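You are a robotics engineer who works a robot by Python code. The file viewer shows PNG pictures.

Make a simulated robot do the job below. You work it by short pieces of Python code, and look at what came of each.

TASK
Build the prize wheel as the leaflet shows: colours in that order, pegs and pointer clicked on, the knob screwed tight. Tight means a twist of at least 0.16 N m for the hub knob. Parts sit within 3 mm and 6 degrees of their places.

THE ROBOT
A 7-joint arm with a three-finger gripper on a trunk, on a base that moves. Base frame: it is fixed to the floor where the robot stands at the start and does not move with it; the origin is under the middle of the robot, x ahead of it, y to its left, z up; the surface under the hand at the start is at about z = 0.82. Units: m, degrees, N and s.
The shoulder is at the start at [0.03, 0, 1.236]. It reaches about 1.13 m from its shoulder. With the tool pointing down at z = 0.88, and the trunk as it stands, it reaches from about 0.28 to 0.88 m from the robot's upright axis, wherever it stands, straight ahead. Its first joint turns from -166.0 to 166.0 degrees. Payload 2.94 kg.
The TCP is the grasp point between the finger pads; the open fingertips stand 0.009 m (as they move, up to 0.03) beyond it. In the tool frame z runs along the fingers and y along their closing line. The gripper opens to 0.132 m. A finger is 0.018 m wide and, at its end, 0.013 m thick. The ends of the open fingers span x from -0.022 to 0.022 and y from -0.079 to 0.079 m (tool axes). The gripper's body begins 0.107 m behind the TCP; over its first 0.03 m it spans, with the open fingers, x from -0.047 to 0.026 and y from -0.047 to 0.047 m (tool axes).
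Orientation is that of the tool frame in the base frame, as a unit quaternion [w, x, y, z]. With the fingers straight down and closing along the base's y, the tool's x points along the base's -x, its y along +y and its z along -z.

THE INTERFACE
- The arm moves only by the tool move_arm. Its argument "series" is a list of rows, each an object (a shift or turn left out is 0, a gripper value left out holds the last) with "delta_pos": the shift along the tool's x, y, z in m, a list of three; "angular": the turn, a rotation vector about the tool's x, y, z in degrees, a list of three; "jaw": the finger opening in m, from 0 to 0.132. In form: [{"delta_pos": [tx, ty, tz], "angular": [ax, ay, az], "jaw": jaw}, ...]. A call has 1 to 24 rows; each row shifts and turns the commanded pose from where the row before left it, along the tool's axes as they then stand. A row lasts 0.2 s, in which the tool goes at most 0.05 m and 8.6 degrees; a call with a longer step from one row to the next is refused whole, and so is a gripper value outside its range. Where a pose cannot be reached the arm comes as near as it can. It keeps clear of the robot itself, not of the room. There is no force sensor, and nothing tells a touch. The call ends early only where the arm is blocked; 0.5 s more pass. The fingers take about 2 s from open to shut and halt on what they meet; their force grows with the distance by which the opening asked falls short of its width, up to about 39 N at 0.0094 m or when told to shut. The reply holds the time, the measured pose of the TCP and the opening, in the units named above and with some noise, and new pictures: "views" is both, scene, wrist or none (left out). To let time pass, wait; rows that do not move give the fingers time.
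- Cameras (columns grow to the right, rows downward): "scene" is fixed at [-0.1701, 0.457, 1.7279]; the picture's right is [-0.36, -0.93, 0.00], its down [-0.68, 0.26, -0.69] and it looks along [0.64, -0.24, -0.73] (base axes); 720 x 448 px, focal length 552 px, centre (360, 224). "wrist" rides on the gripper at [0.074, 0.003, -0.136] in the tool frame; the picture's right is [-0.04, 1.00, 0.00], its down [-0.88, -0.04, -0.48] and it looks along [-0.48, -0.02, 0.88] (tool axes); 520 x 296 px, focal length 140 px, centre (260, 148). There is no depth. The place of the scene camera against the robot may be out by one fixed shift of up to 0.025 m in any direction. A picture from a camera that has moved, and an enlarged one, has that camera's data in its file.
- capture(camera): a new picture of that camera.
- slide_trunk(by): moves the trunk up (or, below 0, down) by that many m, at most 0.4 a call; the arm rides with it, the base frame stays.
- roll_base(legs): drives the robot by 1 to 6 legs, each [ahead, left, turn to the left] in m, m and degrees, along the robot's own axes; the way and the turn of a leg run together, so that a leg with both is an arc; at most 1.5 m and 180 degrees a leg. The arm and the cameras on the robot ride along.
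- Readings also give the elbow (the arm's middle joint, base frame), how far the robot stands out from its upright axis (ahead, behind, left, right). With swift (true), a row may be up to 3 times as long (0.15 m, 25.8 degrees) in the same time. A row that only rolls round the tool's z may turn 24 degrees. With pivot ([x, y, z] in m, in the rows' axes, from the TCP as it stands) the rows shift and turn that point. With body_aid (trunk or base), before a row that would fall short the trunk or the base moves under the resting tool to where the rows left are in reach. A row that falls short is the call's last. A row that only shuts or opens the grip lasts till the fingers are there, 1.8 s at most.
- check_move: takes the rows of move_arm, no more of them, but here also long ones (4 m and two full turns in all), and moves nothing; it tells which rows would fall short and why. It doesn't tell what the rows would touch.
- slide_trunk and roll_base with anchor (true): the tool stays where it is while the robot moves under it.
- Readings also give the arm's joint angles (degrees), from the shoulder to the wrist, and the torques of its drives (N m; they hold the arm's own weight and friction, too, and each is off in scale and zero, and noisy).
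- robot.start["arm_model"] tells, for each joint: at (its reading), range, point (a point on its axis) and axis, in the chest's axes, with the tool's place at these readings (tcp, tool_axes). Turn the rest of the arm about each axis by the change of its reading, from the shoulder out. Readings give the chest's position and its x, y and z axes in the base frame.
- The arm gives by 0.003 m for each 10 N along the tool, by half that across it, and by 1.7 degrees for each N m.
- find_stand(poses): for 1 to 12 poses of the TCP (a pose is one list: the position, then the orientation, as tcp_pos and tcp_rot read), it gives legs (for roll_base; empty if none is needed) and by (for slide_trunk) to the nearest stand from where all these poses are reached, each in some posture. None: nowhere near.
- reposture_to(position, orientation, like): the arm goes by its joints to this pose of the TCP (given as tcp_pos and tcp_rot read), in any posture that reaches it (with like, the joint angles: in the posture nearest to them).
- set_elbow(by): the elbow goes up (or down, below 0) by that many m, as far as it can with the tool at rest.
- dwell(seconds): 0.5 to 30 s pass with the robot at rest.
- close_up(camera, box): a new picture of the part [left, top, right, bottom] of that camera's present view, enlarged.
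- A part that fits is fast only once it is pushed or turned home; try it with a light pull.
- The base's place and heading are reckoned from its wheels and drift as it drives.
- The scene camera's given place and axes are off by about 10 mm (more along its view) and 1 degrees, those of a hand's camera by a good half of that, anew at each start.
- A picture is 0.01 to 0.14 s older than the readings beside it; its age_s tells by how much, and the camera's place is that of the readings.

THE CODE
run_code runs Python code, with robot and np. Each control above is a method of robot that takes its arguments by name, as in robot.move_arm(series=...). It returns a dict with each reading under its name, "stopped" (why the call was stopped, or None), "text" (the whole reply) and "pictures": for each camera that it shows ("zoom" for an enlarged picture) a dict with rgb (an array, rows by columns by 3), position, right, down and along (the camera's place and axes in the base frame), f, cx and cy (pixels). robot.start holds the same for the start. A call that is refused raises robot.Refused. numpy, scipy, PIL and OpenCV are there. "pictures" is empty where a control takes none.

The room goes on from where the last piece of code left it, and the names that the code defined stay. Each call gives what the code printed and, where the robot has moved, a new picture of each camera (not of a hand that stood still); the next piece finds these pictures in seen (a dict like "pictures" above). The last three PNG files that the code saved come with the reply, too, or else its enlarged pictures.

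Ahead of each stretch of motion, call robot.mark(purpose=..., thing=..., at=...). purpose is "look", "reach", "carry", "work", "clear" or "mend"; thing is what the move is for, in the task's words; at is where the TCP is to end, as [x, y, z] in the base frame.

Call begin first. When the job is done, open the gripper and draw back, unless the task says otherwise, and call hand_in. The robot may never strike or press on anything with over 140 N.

Request:
begin()

```text
The code runs in /workdir/runs/start0.
time: 0.0
tcp_pos: [0.4921, -0.0876, 1.119]
tcp_rot: [-0.001, -0.001, 1.0, 0.0]
width: 0.1321
joint angles: [11.0, 1.4, 23.6, 108.9, 0.0, 46.0, -11.1]
joint torques: [-0.56, -17.86, -16.57, -10.87, 0.08, 0.16, 0.0]
elbow: [0.1655, -0.025, 1.6468]
trunk travel left (down, up): [-0.3, 0.24]
robot x, y, heading: [0.0018, 0.001, 0.2]
stands out: [0.549, 0.27, 0.274, 0.27]
chest position: [0.0052, -0.0001, 1.2351]
chest axes: [[1.0, 0.0, -0.0036], [0.0, 1.0, -0.0004], [0.0036, 0.0004, 1.0]]
at 0 s; pictures: scene, wrist
```

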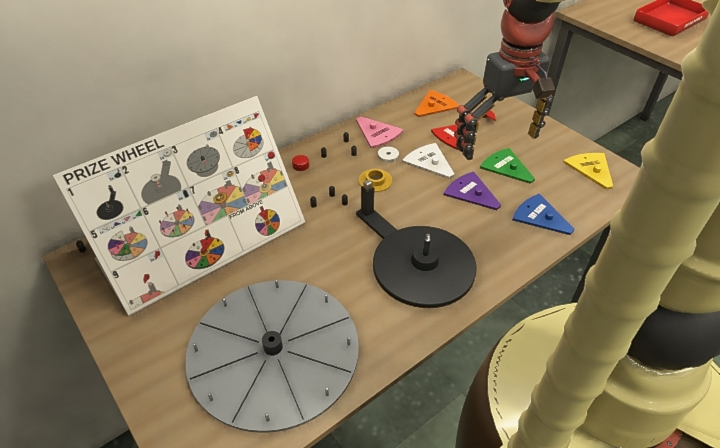

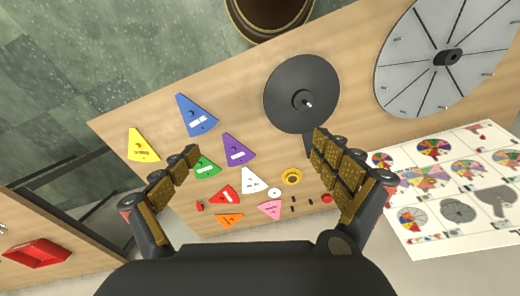

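```python
import json
print({k:v for k,v in robot.start.items() if k not in('pictures','text')})
for k,p in robot.start['pictures'].items(): print(k,{a:b for a,b in p.items() if a!='rgb'})
from PIL import Image
r=robot.close_up(camera='scene',box=[50,90,310,320])
print(r['text'])
p=r['pictures']['zoom']; print(p['rgb'].shape,{a:b for a,b in p.items() if a!='rgb'})
Image.fromarray(p['rgb']).save('leaf.png')
```

```text
{'stopped': None, 'time': 0.0, 'tcp_pos': [0.4921, -0.0876, 1.119], 'tcp_rot': [-0.001, -0.001, 1.0, 0.0], 'width': 0.1321, 'joint angles': [11.0, 1.4, 23.6, 108.9, 0.0, 46.0, -11.1], 'joint torques': [-0.56, -17.86, -16.57, -10.87, 0.08, 0.16, 0.0], 'elbow': [0.1655, -0.025, 1.6468], 'trunk travel left (down, up)': [-0.3, 0.24], 'robot x, y, heading': [0.0018, 0.001, 0.2], 'stands out': [0.549, 0.27, 0.274, 0.27], 'chest position': [0.0052, -0.0001, 1.2351], 'chest axes': [[1.0, 0.0, -0.0036], [0.0, 1.0, -0.0004], [0.0036, 0.0004, 1.0]], 'arm_model': {'at': [11.04, 1.42, 23.55, 108.85, 0.04, 46.02, -11.06], 'range': [[-164.0, 164.0], [-84.0, 118.0], [-26.0, 95.0], [2.0, 147.0], [-164.0, 164.0], [-115.0, 115.0], [-172.0, 172.0]], 'point': [[0.0262, -0.0004, -0.1768], [0.0256, -0.0004, 0.0012], [0.0302, -0.0016, 0.2247], [0.1592, -0.0269, 0.4103], [0.2812, -0.0507, 0.3492], [0.4807, -0.0894, 0.1555], [0.4811, -0.0893, 0.0855]], 'axis': [[0.0036, 0.0004, -1.0], [0.1914, 0.9815, 0.001], [0.1914, 0.9815, 0.001], [0.1914, 0.9815, 0.001], [0.7105, -0.1378, -0.6901], [0.1919, 0.9814, 0.0015], [0.0061, 0.0003, -1.0]], 'slides': [False, False, False, False, False, False, False], 'tcp': [0.4823, -0.0893, -0.1125], 'tool_axes': [[-1.0, 0.0, -0.0061], [0.0, 1.0, 0.0003], [0.0061, 0.0003, -1.0]]}}
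scene {'position': array([-0.1701,  0.457 ,  1.7279]), 'right': array([-0.3554, -0.9347,  0.    ]), 'down': array([-0.6791,  0.2582, -0.6872]), 'along': array([ 0.6423, -0.2442, -0.7265]), 'f': 552.3, 'cx': 360.0, 'cy': 224.0, 'age_s': 0.013}
wrist {'position': array([ 0.4158, -0.0853,  1.2547]), 'right': array([ 4.310e-02,  9.991e-01, -9.000e-04]), 'down': array([ 0.8801, -0.0375,  0.4733]), 'along': array([ 0.4727, -0.0212, -0.8809]), 'f': 140.3, 'cx': 260.0, 'cy': 148.0, 'age_s': 0.019}
1.95 times; it has an f, cx and cy of its own
(448, 720, 3) {'position': array([-0.1701,  0.457 ,  1.7279]), 'right': array([-0.3554, -0.9347,  0.    ]), 'down': array([-0.6791,  0.2582, -0.6872]), 'along': array([ 0.6423, -0.2442, -0.7265]), 'f': 1075.8, 'cx': 701.2, 'cy': 261.0, 'age_s': 0.013}
at 0 s; pictures: leaf.png
```

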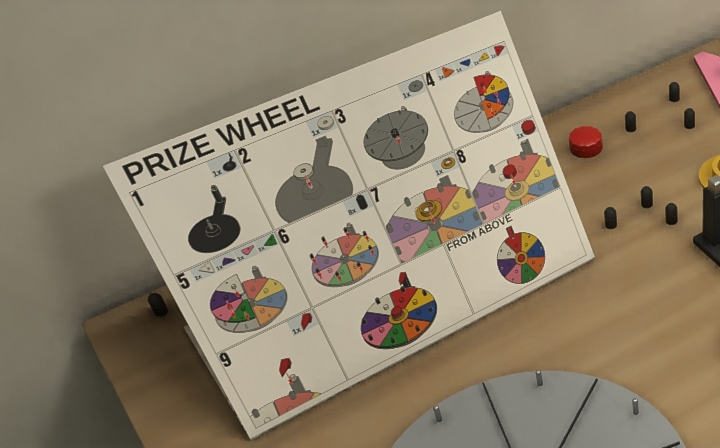

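```python
import cv2
def zoom(box,name=None,cam='scene'):
    r=robot.close_up(camera=cam,box=list(box))
    p=r['pictures']['zoom']
    if name: Image.fromarray(p['rgb']).save(name)
    return p
za=zoom([60,145,180,220],'a.png')
zb=zoom([165,105,285,180],'b.png')
zc=zoom([180,150,300,225],'c.png')
```

```text
at 0 s; pictures: a.png, b.png, c.png
```

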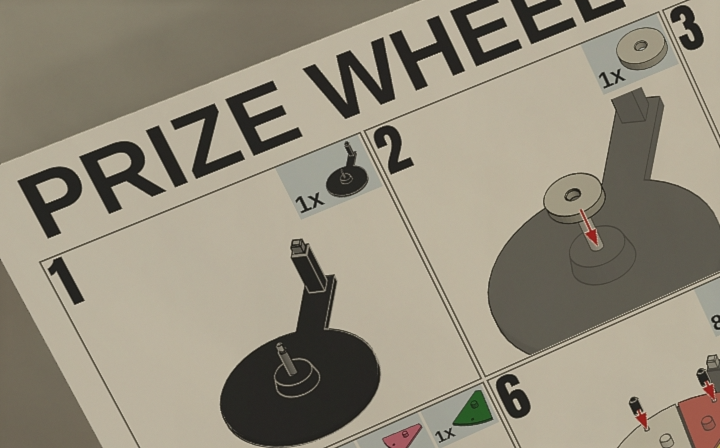

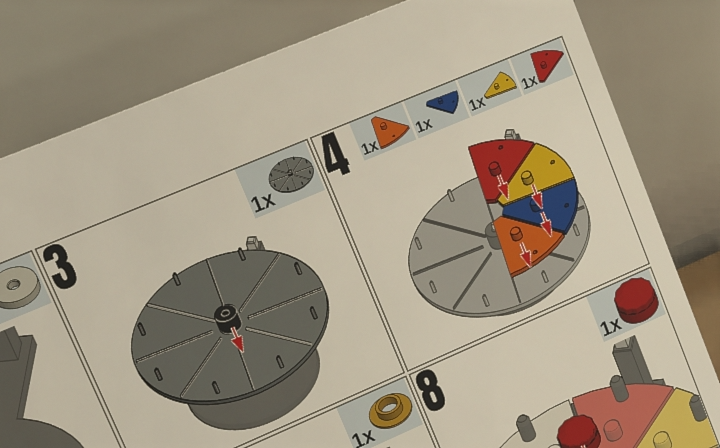

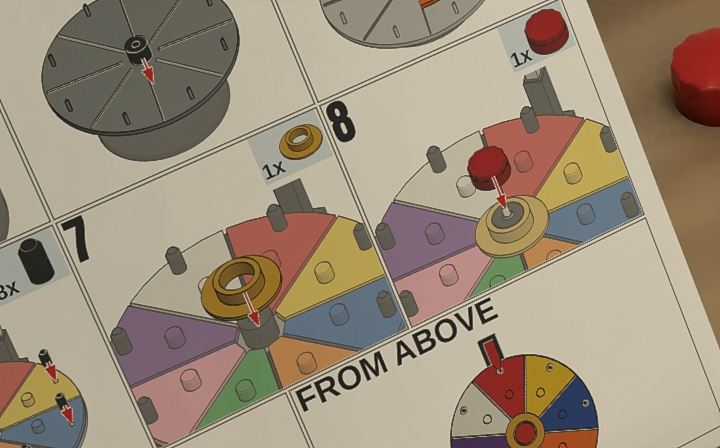

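```python
zd=zoom([90,200,210,275],'a.png')
ze=zoom([115,235,235,310],'b.png')
zf=zoom([215,185,305,245],'c.png')
```

```text
at 0 s; pictures: a.png, b.png, c.png
```

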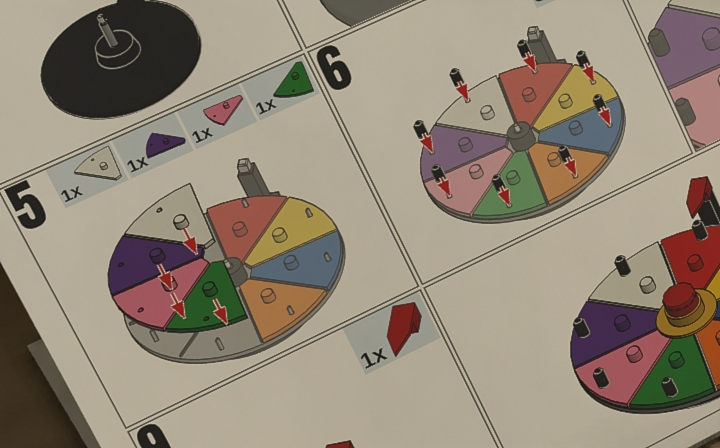

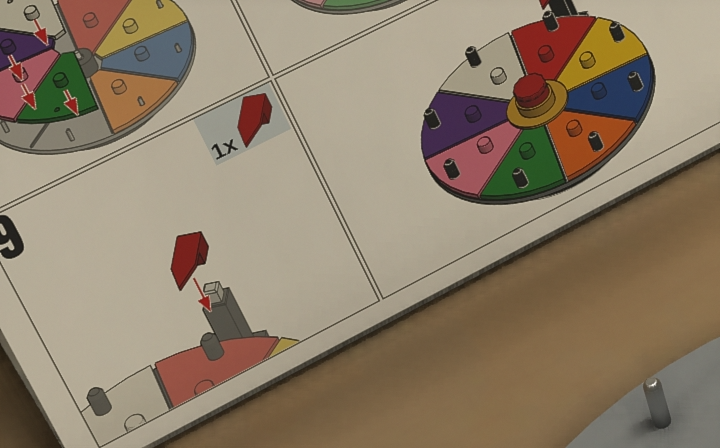

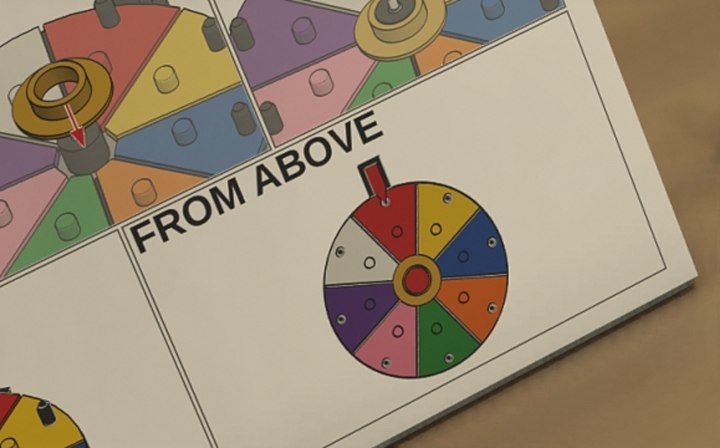

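```python
za=zoom([285,110,405,215],'a.png')
zb=zoom([400,80,520,180],'b.png')
zc=zoom([345,165,485,310],'c.png')
```

```text
at 0 s; pictures: a.png, b.png, c.png
```

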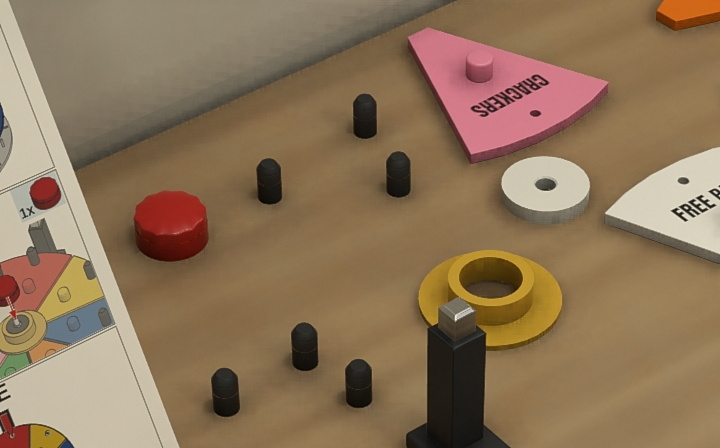

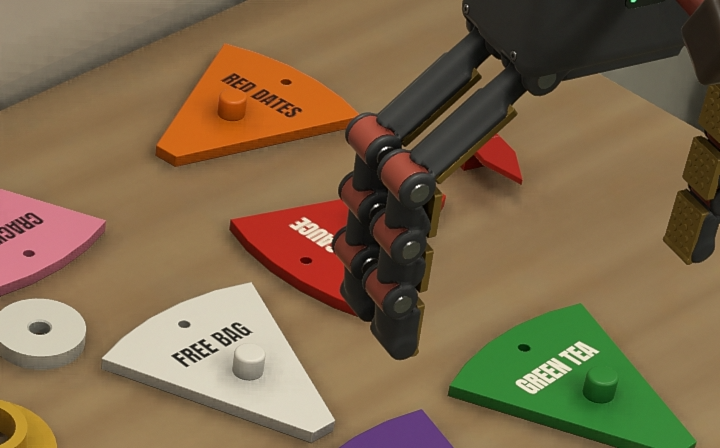

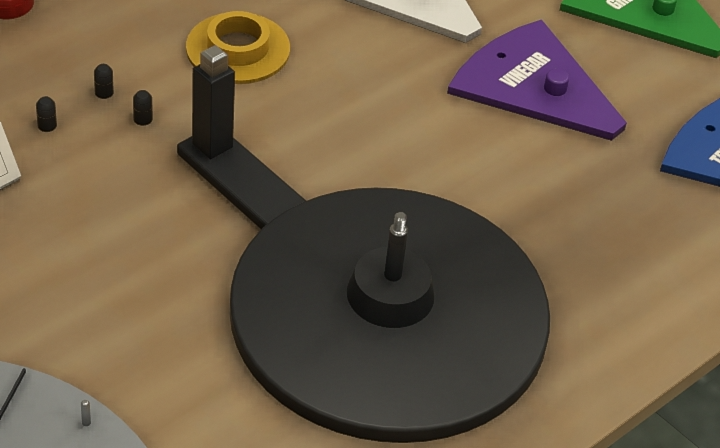

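```python
za=zoom([180,270,370,440],'a.png')
zb=zoom([435,130,625,245],'b.png')
zc=zoom([30,210,150,285],'c.png')
```

```text
at 0 s; pictures: a.png, b.png, c.png
```

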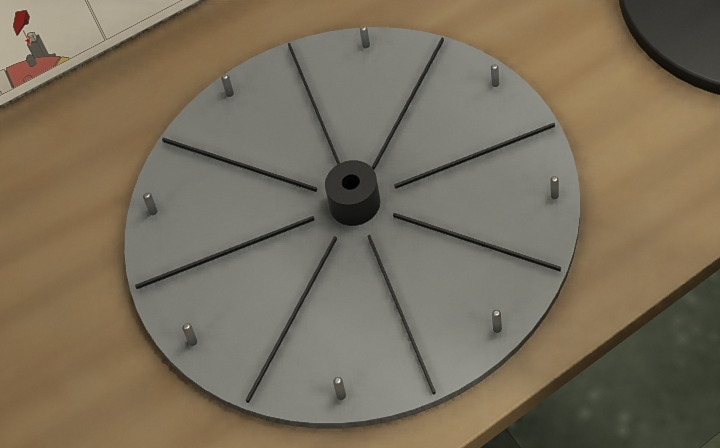

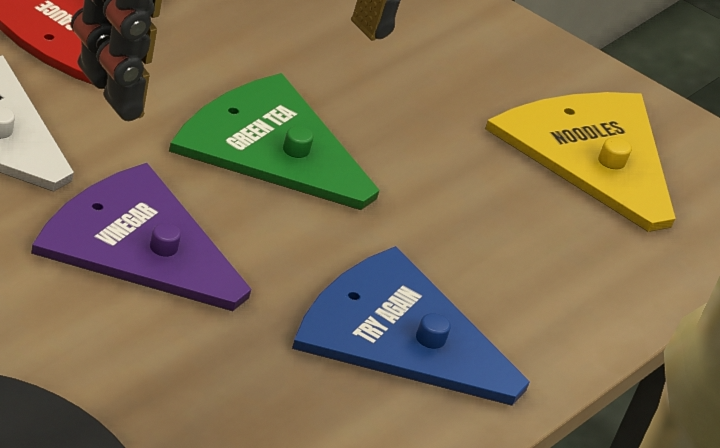

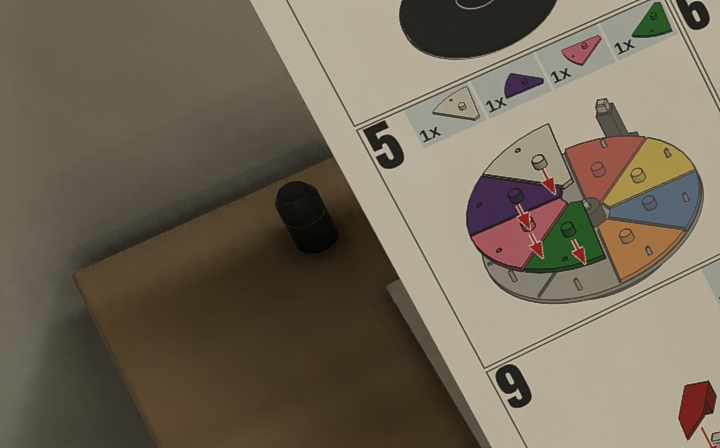

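```python
za=zoom([180,140,350,240],'a.png','wrist')
zb=zoom([340,100,520,280],'b.png','wrist')
zc=zoom([250,0,520,150],'c.png','wrist')
print(za['rgb'].shape,za['f'])
```

```text
(296, 520, 3) 415.3
at 0 s; pictures: a.png, b.png, c.png
```

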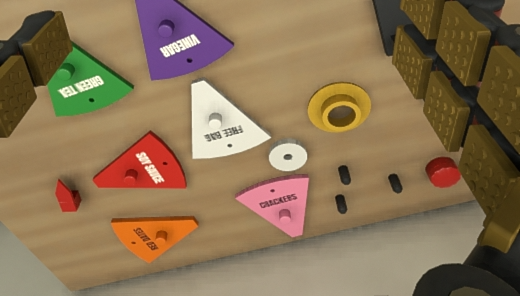

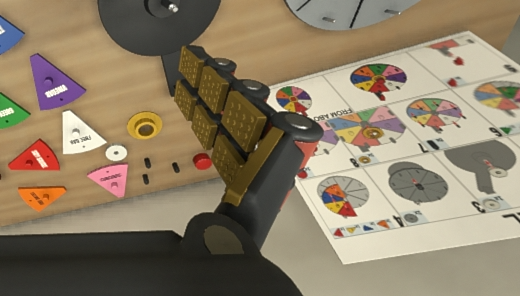

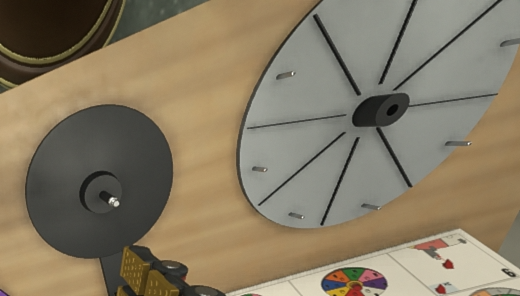

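```python
from scipy.spatial.transform import Rotation as Rot
from scipy.optimize import least_squares
np.set_printoptions(precision=4,suppress=True,linewidth=150)
def ray(p,u,v):
    d=np.array(p['along'])+np.array(p['right'])*(u-p['cx'])/p['f']+np.array(p['down'])*(v-p['cy'])/p['f']
    return np.array(p['position']),d/np.linalg.norm(d)
def onz(p,u,v,z):
    o,d=ray(p,u,v); return o+d*(z-o[2])/d[2]
def proj(p,X):
    X=np.asarray(X,float)-p['position']
    z=X@p['along']
    return np.stack([p['cx']+p['f']*(X@p['right'])/z,p['cy']+p['f']*(X@p['down'])/z],-1)
def tri(rays):
    A=np.zeros((3,3));b=np.zeros(3)
    for o,d in rays:
        M=np.eye(3)-np.outer(d,d);A+=M;b+=M@o
    X=np.linalg.solve(A,b)
    return X,[np.linalg.norm(np.cross(X-o,d)) for o,d in rays]
S0=robot.start['pictures']['scene'];W0=robot.start['pictures']['wrist']
pts={'washer':((388,153),(275,192)),'knob':((300.5,160),(327,198)),'collar':((375.5,175),(292,178)),'axle':((428,236),(310,105)),'hub':((271.5,338),(453,57)),
'tablecorner':((640,168),(86,122))}
for k,(a,b) in pts.items():
    X,e=tri([ray(S0,*a),ray(W0,*b)]);print(k,X,np.round(e,4),onz(S0,*a,0.82))
for k,a in {'tl':(42,257),'tr':(464,68),'fr':(640,168),'f':(308,447),'l':(140,447),'strayPeg':(81,250),'leafBL':(128,316),'leafBR':(305,224),'peg1':(313.5,206),'peg':(346,141),'yellow':(594,166),'orange':(438,102),'ptr':(490,117)}.items():
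    print(k,onz(S0,*a,0.82))
```

```text
washer [ 0.9158 -0.0364  0.7611] [0.0053 0.0053] [ 0.8423 -0.0051  0.82  ]
knob [0.9409 0.2039 0.7861] [0.0036 0.0036] [0.8956 0.2136 0.82  ]
collar [0.8261 0.0363 0.774 ] [0.0024 0.0024] [0.7747 0.0568 0.82  ]
axle [0.5007 0.0468 0.8709] [0.0038 0.0038] [0.5448 0.0239 0.82  ]
hub [0.4049 0.4127 0.8282] [0.004 0.004] [0.4144 0.414  0.82  ]
tablecorner [ 0.4961 -0.4833  0.9234] [0.0194 0.0194] [ 0.5639 -0.5717  0.82  ]
tl [0.7837 0.823  0.82  ]
tr [ 1.1382 -0.384   0.82  ]
fr [ 0.5639 -0.5717  0.82  ]
f [0.193 0.41  0.82 ]
l [0.2908 0.6671 0.82  ]
strayPeg [0.7749 0.7443 0.82  ]
leafBL [0.5624 0.6637 0.82  ]
leafBR [0.6768 0.2681 0.82  ]
peg1 [0.7252 0.2327 0.82  ]
peg [0.9274 0.0792 0.82  ]
yellow [ 0.6111 -0.4689  0.82  ]
orange [ 1.0023 -0.2274  0.82  ]
ptr [ 0.886  -0.3298  0.82  ]
at 0 s; pictures: none, as the robot has not moved
```

```python
import time
SZ={'scene':(720,448),'wrist':(520,296)}
def mosaic(cam,box=None,k=6):
    W,H=SZ[cam]
    if box is None: box=[0,0,W,H]
    tw,th=W/k,H/k
    nx=int(np.ceil((box[2]-box[0])/(tw*0.95)));ny=int(np.ceil((box[3]-box[1])/(th*0.95)))
    xs=np.linspace(box[0],box[2]-tw,nx) if nx>1 else [(box[0]+box[2]-tw)/2]
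    ys=np.linspace(box[1],box[3]-th,ny) if ny>1 else [(box[1]+box[3]-th)/2]
    tiles=[]
    for y in ys:
        for x in xs:
            x=min(max(x,0),W-tw);y=min(max(y,0),H-th)
            r=robot.close_up(camera=cam,box=[x,y,x+tw,y+th])
            tiles.append((r['pictures']['zoom'],(x,y)))
    return tiles,r
t=time.time()
r=robot.close_up(camera='scene',box=[300,100,420,174.67]);print(time.time()-t,r['text'],{k:v for k,v in r.items() if k not in('pictures','text')})
p=r['pictures']['zoom'];print({a:b for a,b in p.items() if a!='rgb'})
t=time.time()
r=robot.close_up(camera='wrist',box=[200,100,286.67,149.3]);print(time.time()-t,r['text'])
p=r['pictures']['zoom'];print({a:b for a,b in p.items() if a!='rgb'})
r=robot.close_up(camera='wrist',box=[200,100,286.67,149.3]);p=r['pictures']['zoom'];print({a:b for a,b in p.items() if a!='rgb'})
r=robot.capture(camera='wrist');print(r['text'],r.keys());p=r['pictures']['wrist'];print({a:b for a,b in p.items() if a!='rgb'})
```

```text
1.1445209980010986 6.00 times; it has an f, cx and cy of its own {'stopped': None, '6.00 times; it has an f, cx and cy of its own': ''}
{'position': array([-0.1701,  0.457 ,  1.7279]), 'right': array([-0.3554, -0.9347,  0.    ]), 'down': array([-0.6791,  0.2582, -0.6872]), 'along': array([ 0.6423, -0.2442, -0.7265]), 'f': 3312.4, 'cx': 360.0, 'cy': 743.7, 'age_s': 0.013}
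0.46393728256225586 6.00 times; it has an f, cx and cy of its own
{'position': array([ 0.4158, -0.0853,  1.2547]), 'right': array([ 0.0431,  0.9991, -0.0009]), 'down': array([ 0.8801, -0.0375,  0.4733]), 'along': array([ 0.4727, -0.0212, -0.8809]), 'f': 841.4, 'cx': 359.9, 'cy': 288.0, 'age_s': 0.019}
{'position': array([ 0.4158, -0.0853,  1.2547]), 'right': array([ 0.0431,  0.9991, -0.0009]), 'down': array([ 0.8801, -0.0375,  0.4733]), 'along': array([ 0.4727, -0.0212, -0.8809]), 'f': 841.4, 'cx': 359.9, 'cy': 288.0, 'age_s': 0.019}
taken dict_keys(['stopped', 'text', 'taken', 'pictures'])
{'position': array([ 0.4158, -0.0853,  1.2547]), 'right': array([ 0.0431,  0.9991, -0.0009]), 'down': array([ 0.8801, -0.0375,  0.4733]), 'along': array([ 0.4727, -0.0212, -0.8809]), 'f': 140.3, 'cx': 260.0, 'cy': 148.0, 'age_s': 0.019}
at 0 s; pictures: 018_zoom.png, 019_zoom.png, 020_zoom.png
```

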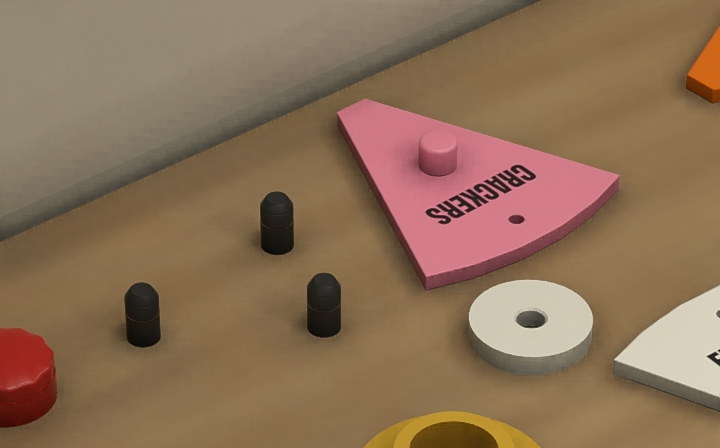

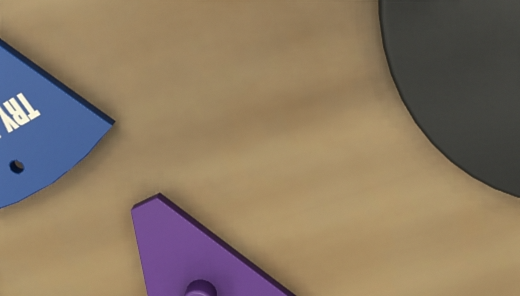

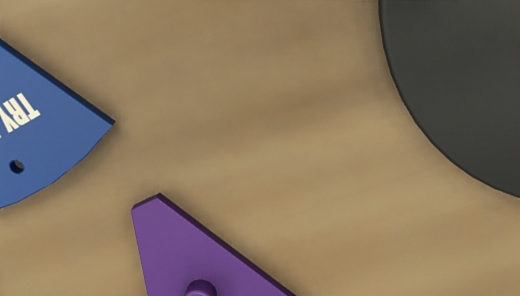

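```python
import pickle
F0={'scene':552.3,'wrist':140.3}
def mosaic(cam,box=None,k=6):
    W,H=SZ[cam]
    if box is None: box=[0,0,W,H]
    box=[max(0,box[0]),max(0,box[1]),min(W,box[2]),min(H,box[3])]
    tw,th=np.floor(W/k*10)/10,np.floor(H/k*10)/10
    nx=max(1,int(np.ceil((box[2]-box[0]-1)/(tw-1))));ny=max(1,int(np.ceil((box[3]-box[1]-1)/(th-1))))
    xs=np.linspace(box[0],box[2]-tw,nx) if nx>1 else [(box[0]+box[2]-tw)/2]
    ys=np.linspace(box[1],box[3]-th,ny) if ny>1 else [(box[1]+box[3]-th)/2]
    big=np.zeros((H*k,W*k,3),np.uint8);f=F0[cam]*k;cx=W*k/2;cy=H*k/2
    for y in ys:
        for x in xs:
            x=round(float(min(max(x,0),W-tw)),1);y=round(float(min(max(y,0),H-th)),1)
            p=robot.close_up(camera=cam,box=[x,y,round(x+tw,1),round(y+th,1)])['pictures']['zoom']
            s=f/p['f']
            ox=cx-s*p['cx']+0.5*s-0.5;oy=cy-s*p['cy']+0.5*s-0.5
            x0=max(0,int(np.ceil(ox))+1);y0=max(0,int(np.ceil(oy))+1);x1=min(W*k,int(ox+s*(W-1))-1);y1=min(H*k,int(oy+s*(H-1))-1)
            M=np.array([[s,0,ox-x0],[0,s,oy-y0]])
            big[y0:y1,x0:x1]=cv2.warpAffine(p['rgb'],M,(x1-x0,y1-y0),flags=cv2.INTER_CUBIC)
    q={a:b for a,b in p.items() if a!='rgb'};q.update(rgb=big,f=f,cx=cx,cy=cy,cam=cam)
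    return q
V={}
t=time.time()
V['s0']=mosaic('scene',[30,0,660,448]);print(time.time()-t)
V['w0']=mosaic('wrist');print(time.time()-t)
V['w0']['tcp']=(np.array(robot.start['tcp_pos']),np.array(robot.start['tcp_rot']))
def save(img,name): Image.fromarray(np.ascontiguousarray(img)).save(name)
def crop(v,box,name,s=1,grid=100,marks=None,gam=1.0):
    p=V[v] if isinstance(v,str) else v
    x0,y0,x1,y1=[int(a) for a in box]
    x0=max(0,x0);y0=max(0,y0)
    im=p['rgb'][y0:y1,x0:x1]
    if gam!=1: im=(255*(im/255.)**gam).astype(np.uint8)
    im=cv2.resize(im,None,fx=s,fy=s,interpolation=cv2.INTER_CUBIC if s>=1 else cv2.INTER_AREA)
    if grid:
        for x in range((x0//grid+1)*grid,x1,grid):
            X=int((x-x0)*s);cv2.line(im,(X,0),(X,8),(0,255,255),1);cv2.putText(im,str(x),(X-14,20),0,0.38,(0,255,255),1,cv2.LINE_AA)
        for y in range((y0//grid+1)*grid,y1,grid):
            Y=int((y-y0)*s);cv2.line(im,(0,Y),(8,Y),(0,255,255),1);cv2.putText(im,str(y),(10,Y+4),0,0.38,(0,255,255),1,cv2.LINE_AA)
    if marks is not None:
        for m in marks:
            c=(0,255,0) if len(m)<3 else m[2]
            cv2.circle(im,(int(round(((m[0]-x0)*s-0.5)*16)),int(round(((m[1]-y0)*s-0.5)*16))),16,c,-1,cv2.LINE_AA,4)
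    if name: save(im,name)
    return im
crop('w0',[400,200,2400,1500],'a.png',0.7)
crop('s0',[1650,400,3800,1900],'b.png',0.65)
```

```text
31.991562366485596
53.671119928359985
at 0 s; pictures: a.png, b.png
```

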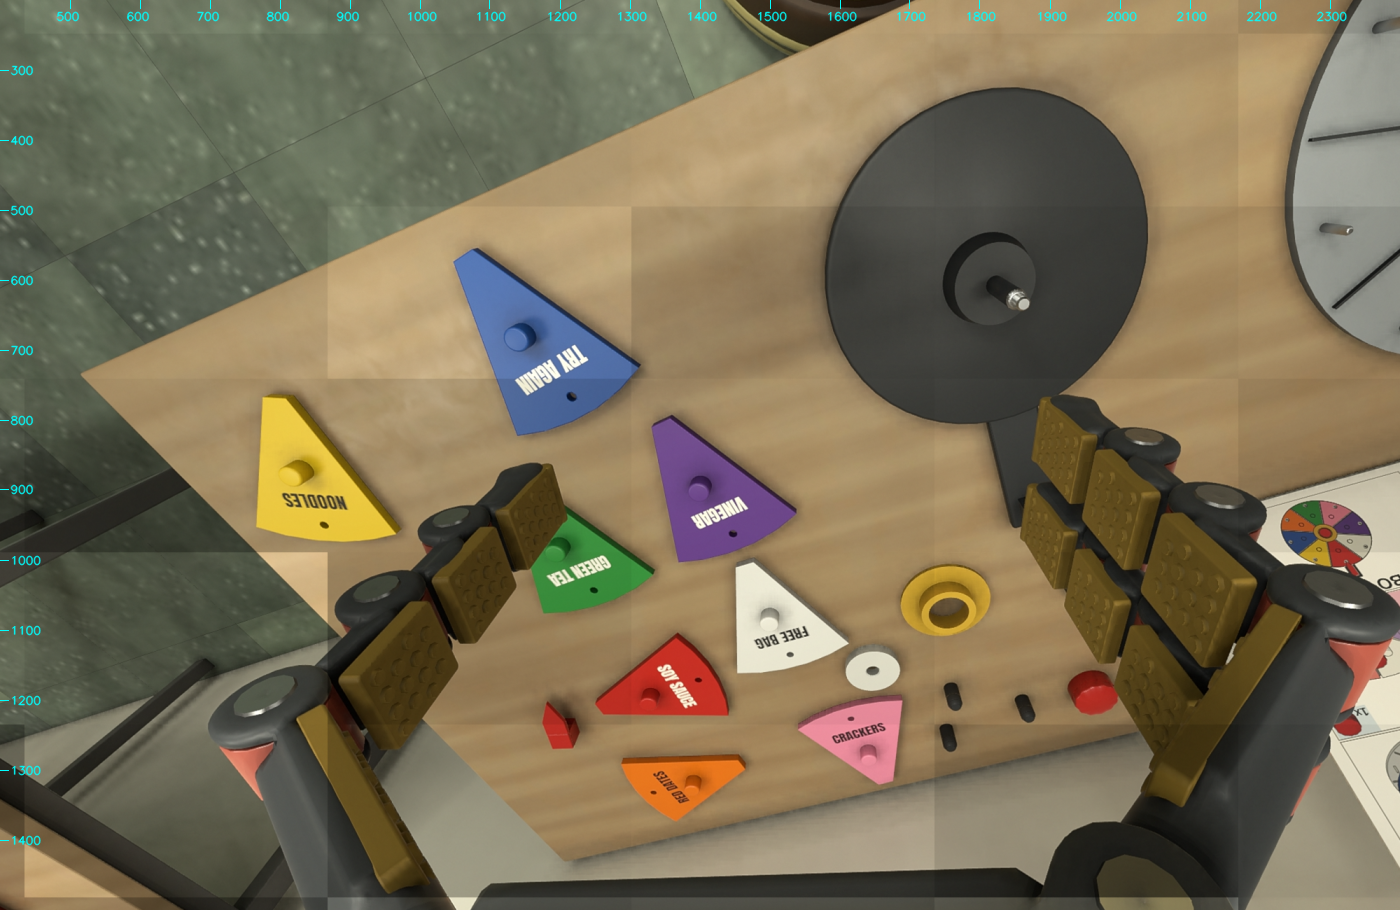

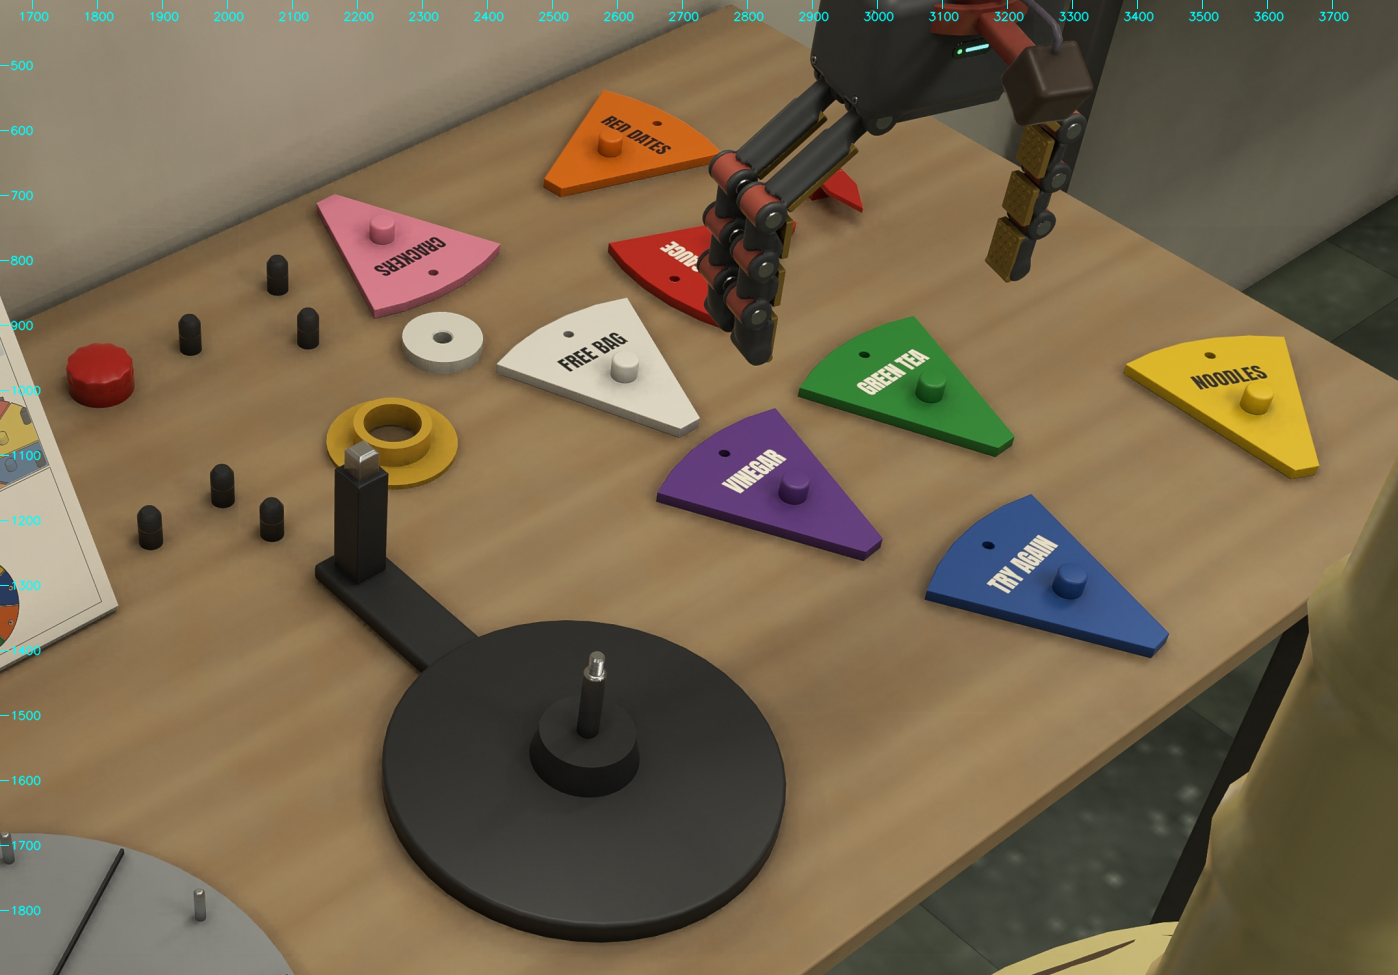

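```python
from scipy.ndimage import map_coordinates,gaussian_filter
def blob(v,u0,v0,R=14,dark=True):
    p=V[v] if isinstance(v,str) else v
    x0,y0=int(u0)-R,int(v0)-R
    im=p['rgb'][y0:y0+2*R+1,x0:x0+2*R+1].astype(float)
    b=np.concatenate([im[0],im[-1],im[:,0],im[:,-1]]);bg=np.median(b,0)
    d=np.linalg.norm(im-bg,axis=2)
    d=cv2.resize(d,None,fx=4,fy=4,interpolation=cv2.INTER_CUBIC)
    c=d[4*R-8:4*R+12,4*R-8:4*R+12];th=0.45*np.percentile(c,50)
    m=(d>th).astype(np.uint8)
    n,lab=cv2.connectedComponents(m);l=np.bincount(lab[4*R-8:4*R+12,4*R-8:4*R+12].ravel())[1:].argmax()+1
    ys,xs=np.nonzero(lab==l)
    return np.array([x0+(xs.mean()+.5)/4,y0+(ys.mean()+.5)/4])
def sheet(items,name,R=40,s=3,cols=6,gam=1.0):
    tiles=[]
    for v,(u,w),*lab in items:
        p=V[v] if isinstance(v,str) else v
        x0,y0=int(u)-R,int(w)-R
        im=cv2.copyMakeBorder(p['rgb'][max(0,y0):y0+2*R,max(0,x0):x0+2*R],max(0,-y0),0,max(0,-x0),0,cv2.BORDER_CONSTANT)
        im=cv2.copyMakeBorder(im,0,2*R-im.shape[0],0,2*R-im.shape[1],cv2.BORDER_CONSTANT)
        if gam!=1: im=(255*(im/255.)**gam).astype(np.uint8)
        im=cv2.resize(im,None,fx=s,fy=s,interpolation=cv2.INTER_CUBIC)
        cv2.circle(im,(int(((u-x0)*s-.5)*16),int(((w-y0)*s-.5)*16)),24,(0,255,0),-1,cv2.LINE_AA,4)
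        cv2.putText(im,(lab[0] if lab else '')+' %.1f,%.1f'%(u,w),(2,12),0,0.4,(0,255,255),1,cv2.LINE_AA)
        tiles.append(im)
    while len(tiles)%cols: tiles.append(np.zeros_like(tiles[0]))
    save(np.vstack([np.hstack(tiles[i:i+cols]) for i in range(0,len(tiles),cols)]),name)
OBS={'w0':{},'s0':{}}
hw=dict(blue=(1215.7,767.1),yellow=(862.9,950),purple=(1447.1,962.9),green=(1247.9,1042.9),white=(1528.6,1134.3),red=(1397.1,1171.4),pink=(1615.7,1227.1),orange=(1333.6,1332.1),washer=(1646.4,1157.9))
hs=dict(blue=(3170,1238.5),yellow=(3511.5,946.2),purple=(2764.6,1096.9),green=(2980,945.4),white=(2524.6,913.8),red=(2687.7,828.5),pink=(2316.9,819.2),orange=(2660.8,590),washer=(2330.8,919.2))
for k in hw:
    OBS['w0']['h_'+k]=blob('w0',*hw[k],R=14 if k in('washer','blue') else 9);OBS['s0']['h_'+k]=blob('s0',*hs[k],R=22 if k=='washer' else 14)
sheet([(v,OBS[v][k],k) for v in OBS for k in OBS[v]],'a.png',R=25,s=4)
crop('w0',[2150,0,3120,800],'b.png',1.2)
crop('s0',[1080,1640,2200,2640],'c.png',1.0)
```

```text
at 0 s; pictures: a.png, b.png, c.png
```

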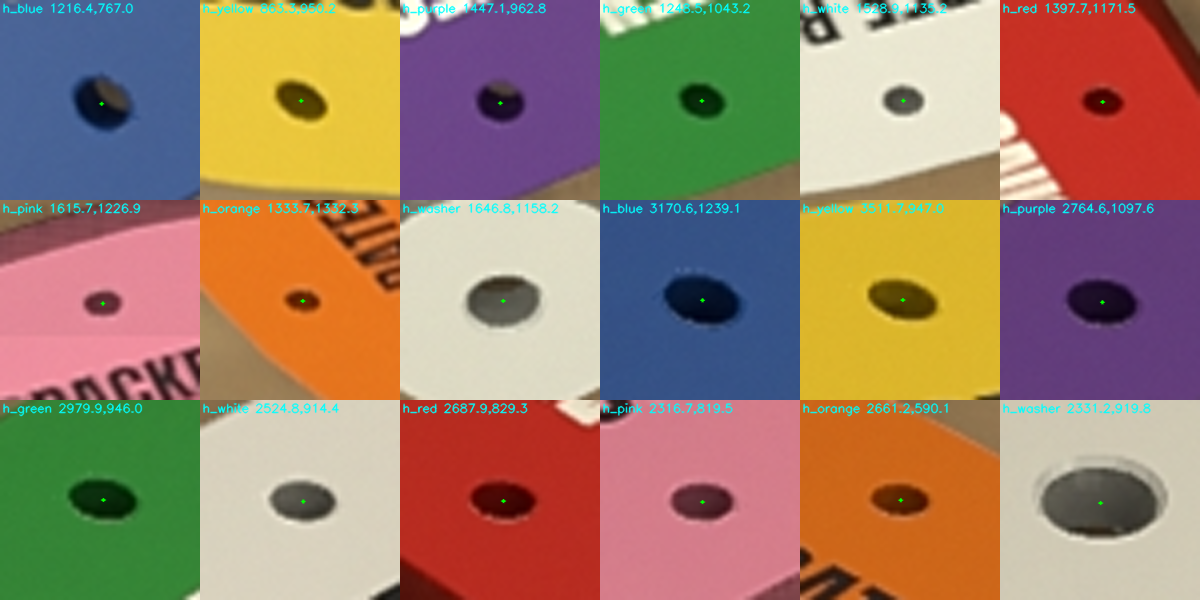

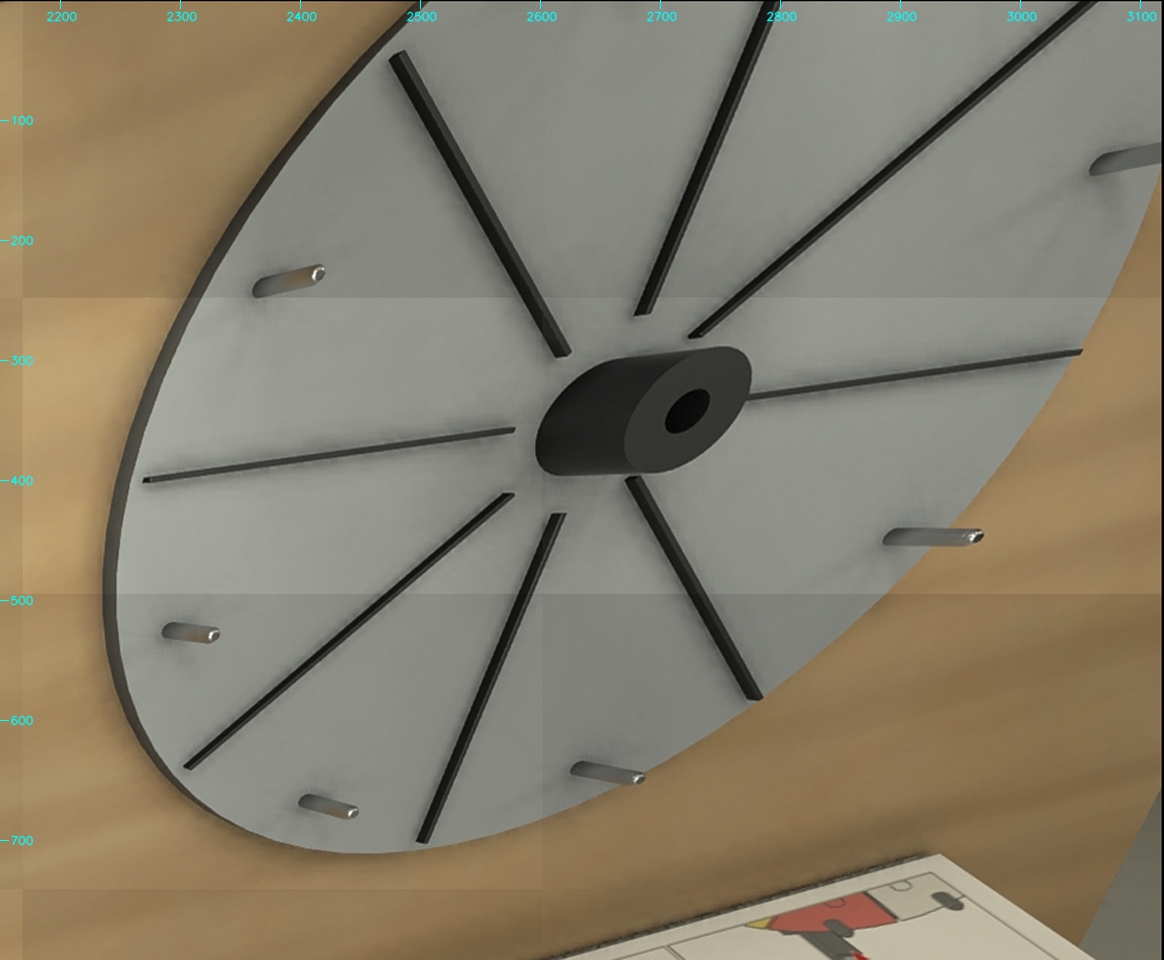

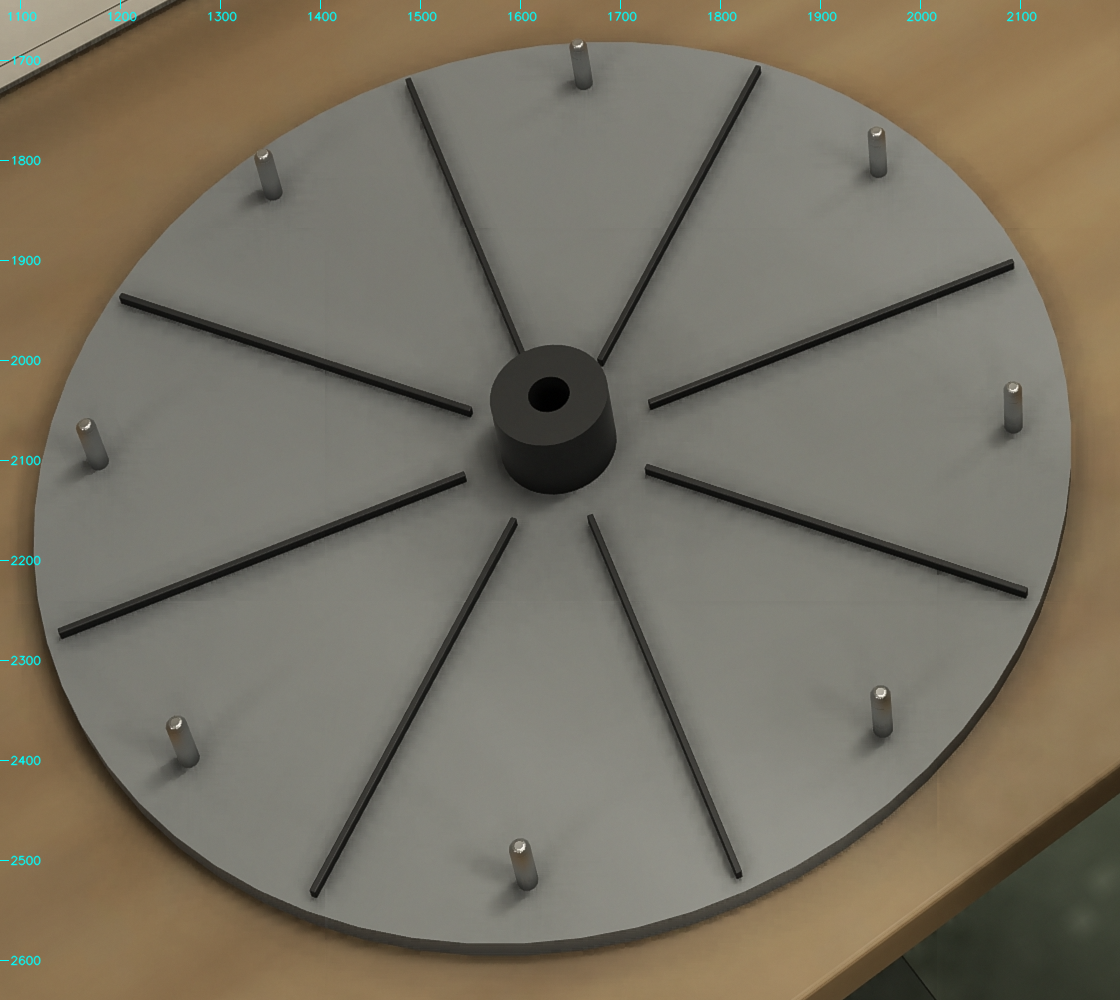

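```python
aw=lambda x,y:(400+x/0.7,200+y/0.7)
as_=lambda x,y:(1650+x/0.65,400+y/0.65)
OBS['s0'].update(dp0=(1960,2332),dp1=(2093,2027),dp2=(1957,1772),dp3=(1658,1684),dp4=(1343,1795),dp5=(1165,2065),dp6=(1257,2363),dp7=(1599,2485),dhub=(1629,2034),axle=(2568.5,1409),
  fa0=as_(755,316),fa1=as_(763,268),fa2=as_(772,219),ft0=as_(1044,224),ft1=as_(1059,177),ft2=as_(1073,131),tc=as_(731,5),leafBL=(768,1896))
OBS['w0'].update(dp0=(2415.5,227),dp1=(2328,529),dp2=(2443,677),dp3=(2682,648),dp4=(2963,447),dhub=(2722.5,342),axle=(1861.4,632.9),
  fa0=aw(1143,437),fa1=aw(1218,497),fa2=aw(1338,590),ft0=aw(450,518),ft1=aw(385,587),ft2=aw(265,693),tc=aw(567,860),leafBL=(2932,712))
sheet([('s0',OBS['s0'][k],k) for k in OBS['s0'] if k[:2]!='h_'],'a.png',R=25,s=4)
sheet([('w0',OBS['w0'][k],k) for k in OBS['w0'] if k[:2]!='h_'],'b.png',R=25,s=4)
```

```text
at 0 s; pictures: a.png, b.png
```

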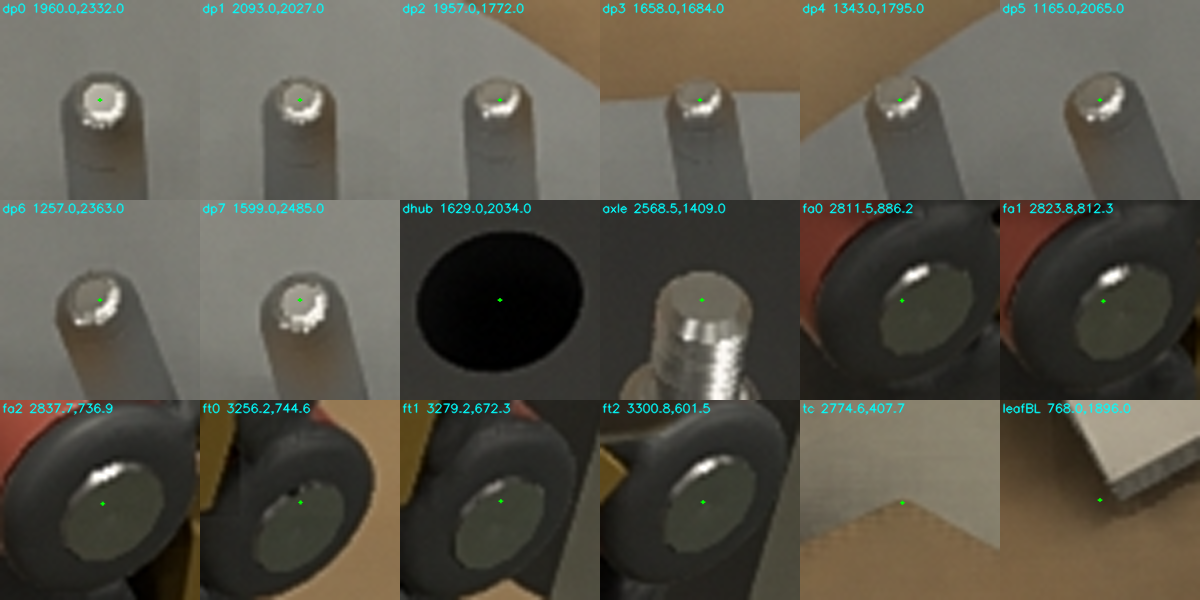

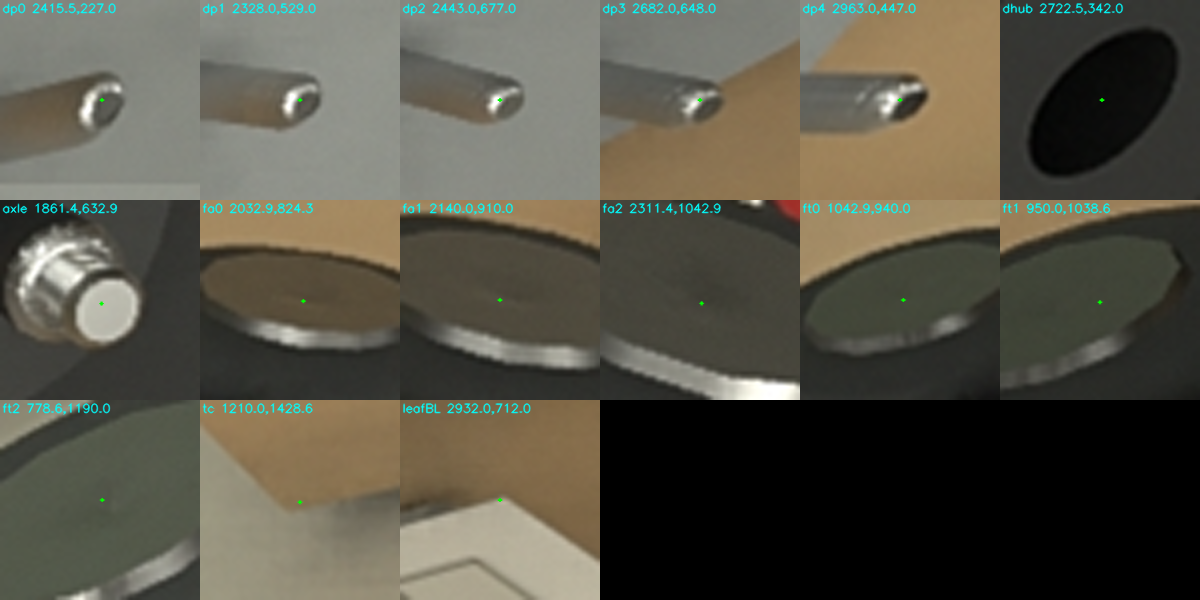

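```python
def adj(v,**kw):
    for k,d in kw.items(): OBS[v][k]=np.array(OBS[v][k],float)+d
adj('s0',dp1=(-.2,-.5),dp2=(-.7,-1.5),dp3=(-.2,-1.7),dp4=(-.7,-1.7),dp5=(0,-1.5),dp6=(-2.3,-.7),dp7=(.3,-.3),dhub=(0,.3),axle=(1,-1),fa0=(6.5,3),fa1=(5.3,3),fa2=(3,3.5),ft0=(0,7.5),ft1=(.3,6.5),ft2=(2,1.5),tc=(0,-.7),leafBL=(3.5,-4))
adj('w0',dp0=(1.5,1),dp1=(1.5,0),dp2=(2,.5),dp3=(2,.5),dp4=(2.5,-.5),dhub=(.3,.7),axle=(1.3,2),fa0=(1,-2),fa1=(2.5,-1),fa2=(-2,-2),ft0=(2,-3),ft1=(-5,-1.5),ft2=(-2,0),tc=(-2.7,2),leafBL=(.7,-.7))
def q2R(q): return Rot.from_quat([q[1],q[2],q[3],q[0]]).as_matrix()
def R2q(R):
    q=Rot.from_matrix(R).as_quat();return [float(q[3]),float(q[0]),float(q[1]),float(q[2])]
def camR(p):
    M=np.stack([p['right'],p['down'],p['along']],1);U,_,Vt=np.linalg.svd(M);return U@Vt
def rv(a): return Rot.from_rotvec(a).as_matrix()
def mkcam(p,R,o): return dict(position=o,right=R[:,0],down=R[:,1],along=R[:,2],f=p['f'],cx=p['cx'],cy=p['cy'],rgb=p.get('rgb'))
def corr(p,c):
    R=camR(p);return mkcam(p,R@rv(c[3:6]),np.array(p['position'])+R@c[:3])
Rt0=q2R(robot.start['tcp_rot']);t0=np.array(robot.start['tcp_pos'])
print('nominal mount',Rt0.T@(W0['position']-t0),'\n',Rt0.T@camR(W0))
names=sorted(set(OBS['s0'])&set(OBS['w0']))
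X0=np.array([tri([ray(V[v],*OBS[v][k]) for v in('s0','w0')])[0] for k in names])
def res(x,full=False):
    cs,cw=x[:6],x[6:12];X=x[12:].reshape(-1,3);P=dict(zip(names,X))
    r=[]
    for v,c in(('s0',cs),('w0',cw)):
        cam=corr(V[v],c);uv=proj(cam,X)
        for k,u in zip(names,uv): r+=list((u-OBS[v][k])/(2.5 if k[0]=='f' else 1.5 if k in('h_washer','tc','leafBL') else 0.6))
    n=len(r)
    r+=list(cs[:3]/0.02)+list(cs[3:]/0.015)+list(cw[:3]/0.005)+list(cw[3:]/0.009)
    z=np.array([P[k][2] for k in names if k[:2]=='h_' and k!='h_washer']);r+=list((z-z.mean())/0.0001)
    z=np.array([P[k][2] for k in names if k[:2]=='dp']);r+=list((z-z.mean())/0.0001)
    if full: return P,np.array(r[:n]).reshape(2,-1,2)
    return np.array(r)
sol=least_squares(res,np.r_[np.zeros(12),X0.ravel()],x_scale=0.001)
P,rr=res(sol.x,True)
print(sol.cost,sol.x[:3],np.degrees(sol.x[3:6]),sol.x[6:9],np.degrees(sol.x[9:12]))
for i,k in enumerate(names): print(k,P[k],rr[:,i].ravel().round(1),(Rt0.T@(P[k]-t0)) if k[0]=='f' else '')
```

```text
nominal mount [ 0.0766  0.0025 -0.1355] 
 [[-0.0451 -0.8791 -0.4745]
 [ 0.999  -0.0393 -0.0221]
 [ 0.0008 -0.475   0.88  ]]
61367.127067680514 [ 0.2723 -0.1259  0.9487] [3.0107 5.6971 0.3725] [ 0.024  -0.0514  0.1195] [ 3.0218  1.091  -0.6069]
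axle [ 0.4281 -0.0619  1.125 ] [27.4 23.1 25.6 43. ] 
dhub [ 0.4281 -0.0618  1.125 ] [30.1 32.5 29.9 61.4] 
dp0 [ 0.4281 -0.0618  1.125 ] [18.7 14.3 21.7 33.9] 
dp1 [ 0.4281 -0.0618  1.125 ] [ -69.6  -61.1  -77.  -133.1] 
dp2 [ 0.4281 -0.0618  1.125 ] [ -70.1  -80.6  -68.4 -148.1] 
dp3 [ 0.4281 -0.0618  1.125 ] [-16.5 -23.1 -14.7 -38.2] 
dp4 [ 0.4281 -0.0618  1.1251] [ 52.4  74.7  46.  122.1] 
fa0 [ 0.4281 -0.0619  1.1251] [-1.6 -2.  -0.8 -1.8] [ 0.0639  0.0259 -0.006 ]
fa1 [ 0.4281 -0.0619  1.1251] [ -6.5 -10.1  -2.7  -7.8] [ 0.0639  0.0259 -0.006 ]
fa2 [ 0.4281 -0.0619  1.1251] [-11.8 -24.5  -3.7 -15. ] [ 0.0639  0.0259 -0.006 ]
ft0 [ 0.4281 -0.0619  1.1251] [21.2  8.9 15.6 17. ] [ 0.0639  0.0258 -0.0059]
ft1 [ 0.4282 -0.062   1.1251] [20.3  9.1 16.  17.9] [ 0.0639  0.0258 -0.0059]
ft2 [0.0286 0.3924 1.4521] [ -0.4  20.3 -10.   48.5] [ 0.4632  0.4809 -0.3322]
h_blue [ 0.4281 -0.0619  1.125 ] [23.2  7.8 25.6 25.2] 
h_green [ 0.4282 -0.0619  1.125 ] [-1.5 -1.3 -1.6 -2.7] 
h_orange [ 0.4282 -0.0619  1.125 ] [1.9 6.7 1.1 9.7] 
h_pink [ 0.4282 -0.0619  1.125 ] [0.2 0.6 0.2 0.9] 
h_purple [ 0.4282 -0.0619  1.125 ] [3.5 3.4 3.6 6.8] 
h_red [ 0.4282 -0.0619  1.125 ] [-1.1 -1.8 -1.  -3.1] 
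h_washer [ 0.4282 -0.0619  1.125 ] [-0.1 -0.2 -0.1 -0.3] 
h_white [ 0.4282 -0.0619  1.125 ] [-0.5 -0.8 -0.4 -1.4] 
h_yellow [ 0.4282 -0.062   1.125 ] [-6.6  0.3 -7.5 -4. ] 
leafBL [ 0.4281 -0.0617  1.125 ] [1.6 2.9 1.7 5.6] 
tc [ 0.4283 -0.062   1.1251] [ 1.  11.  -0.8 13.8]
at 0 s; pictures: none, as the robot has not moved
```

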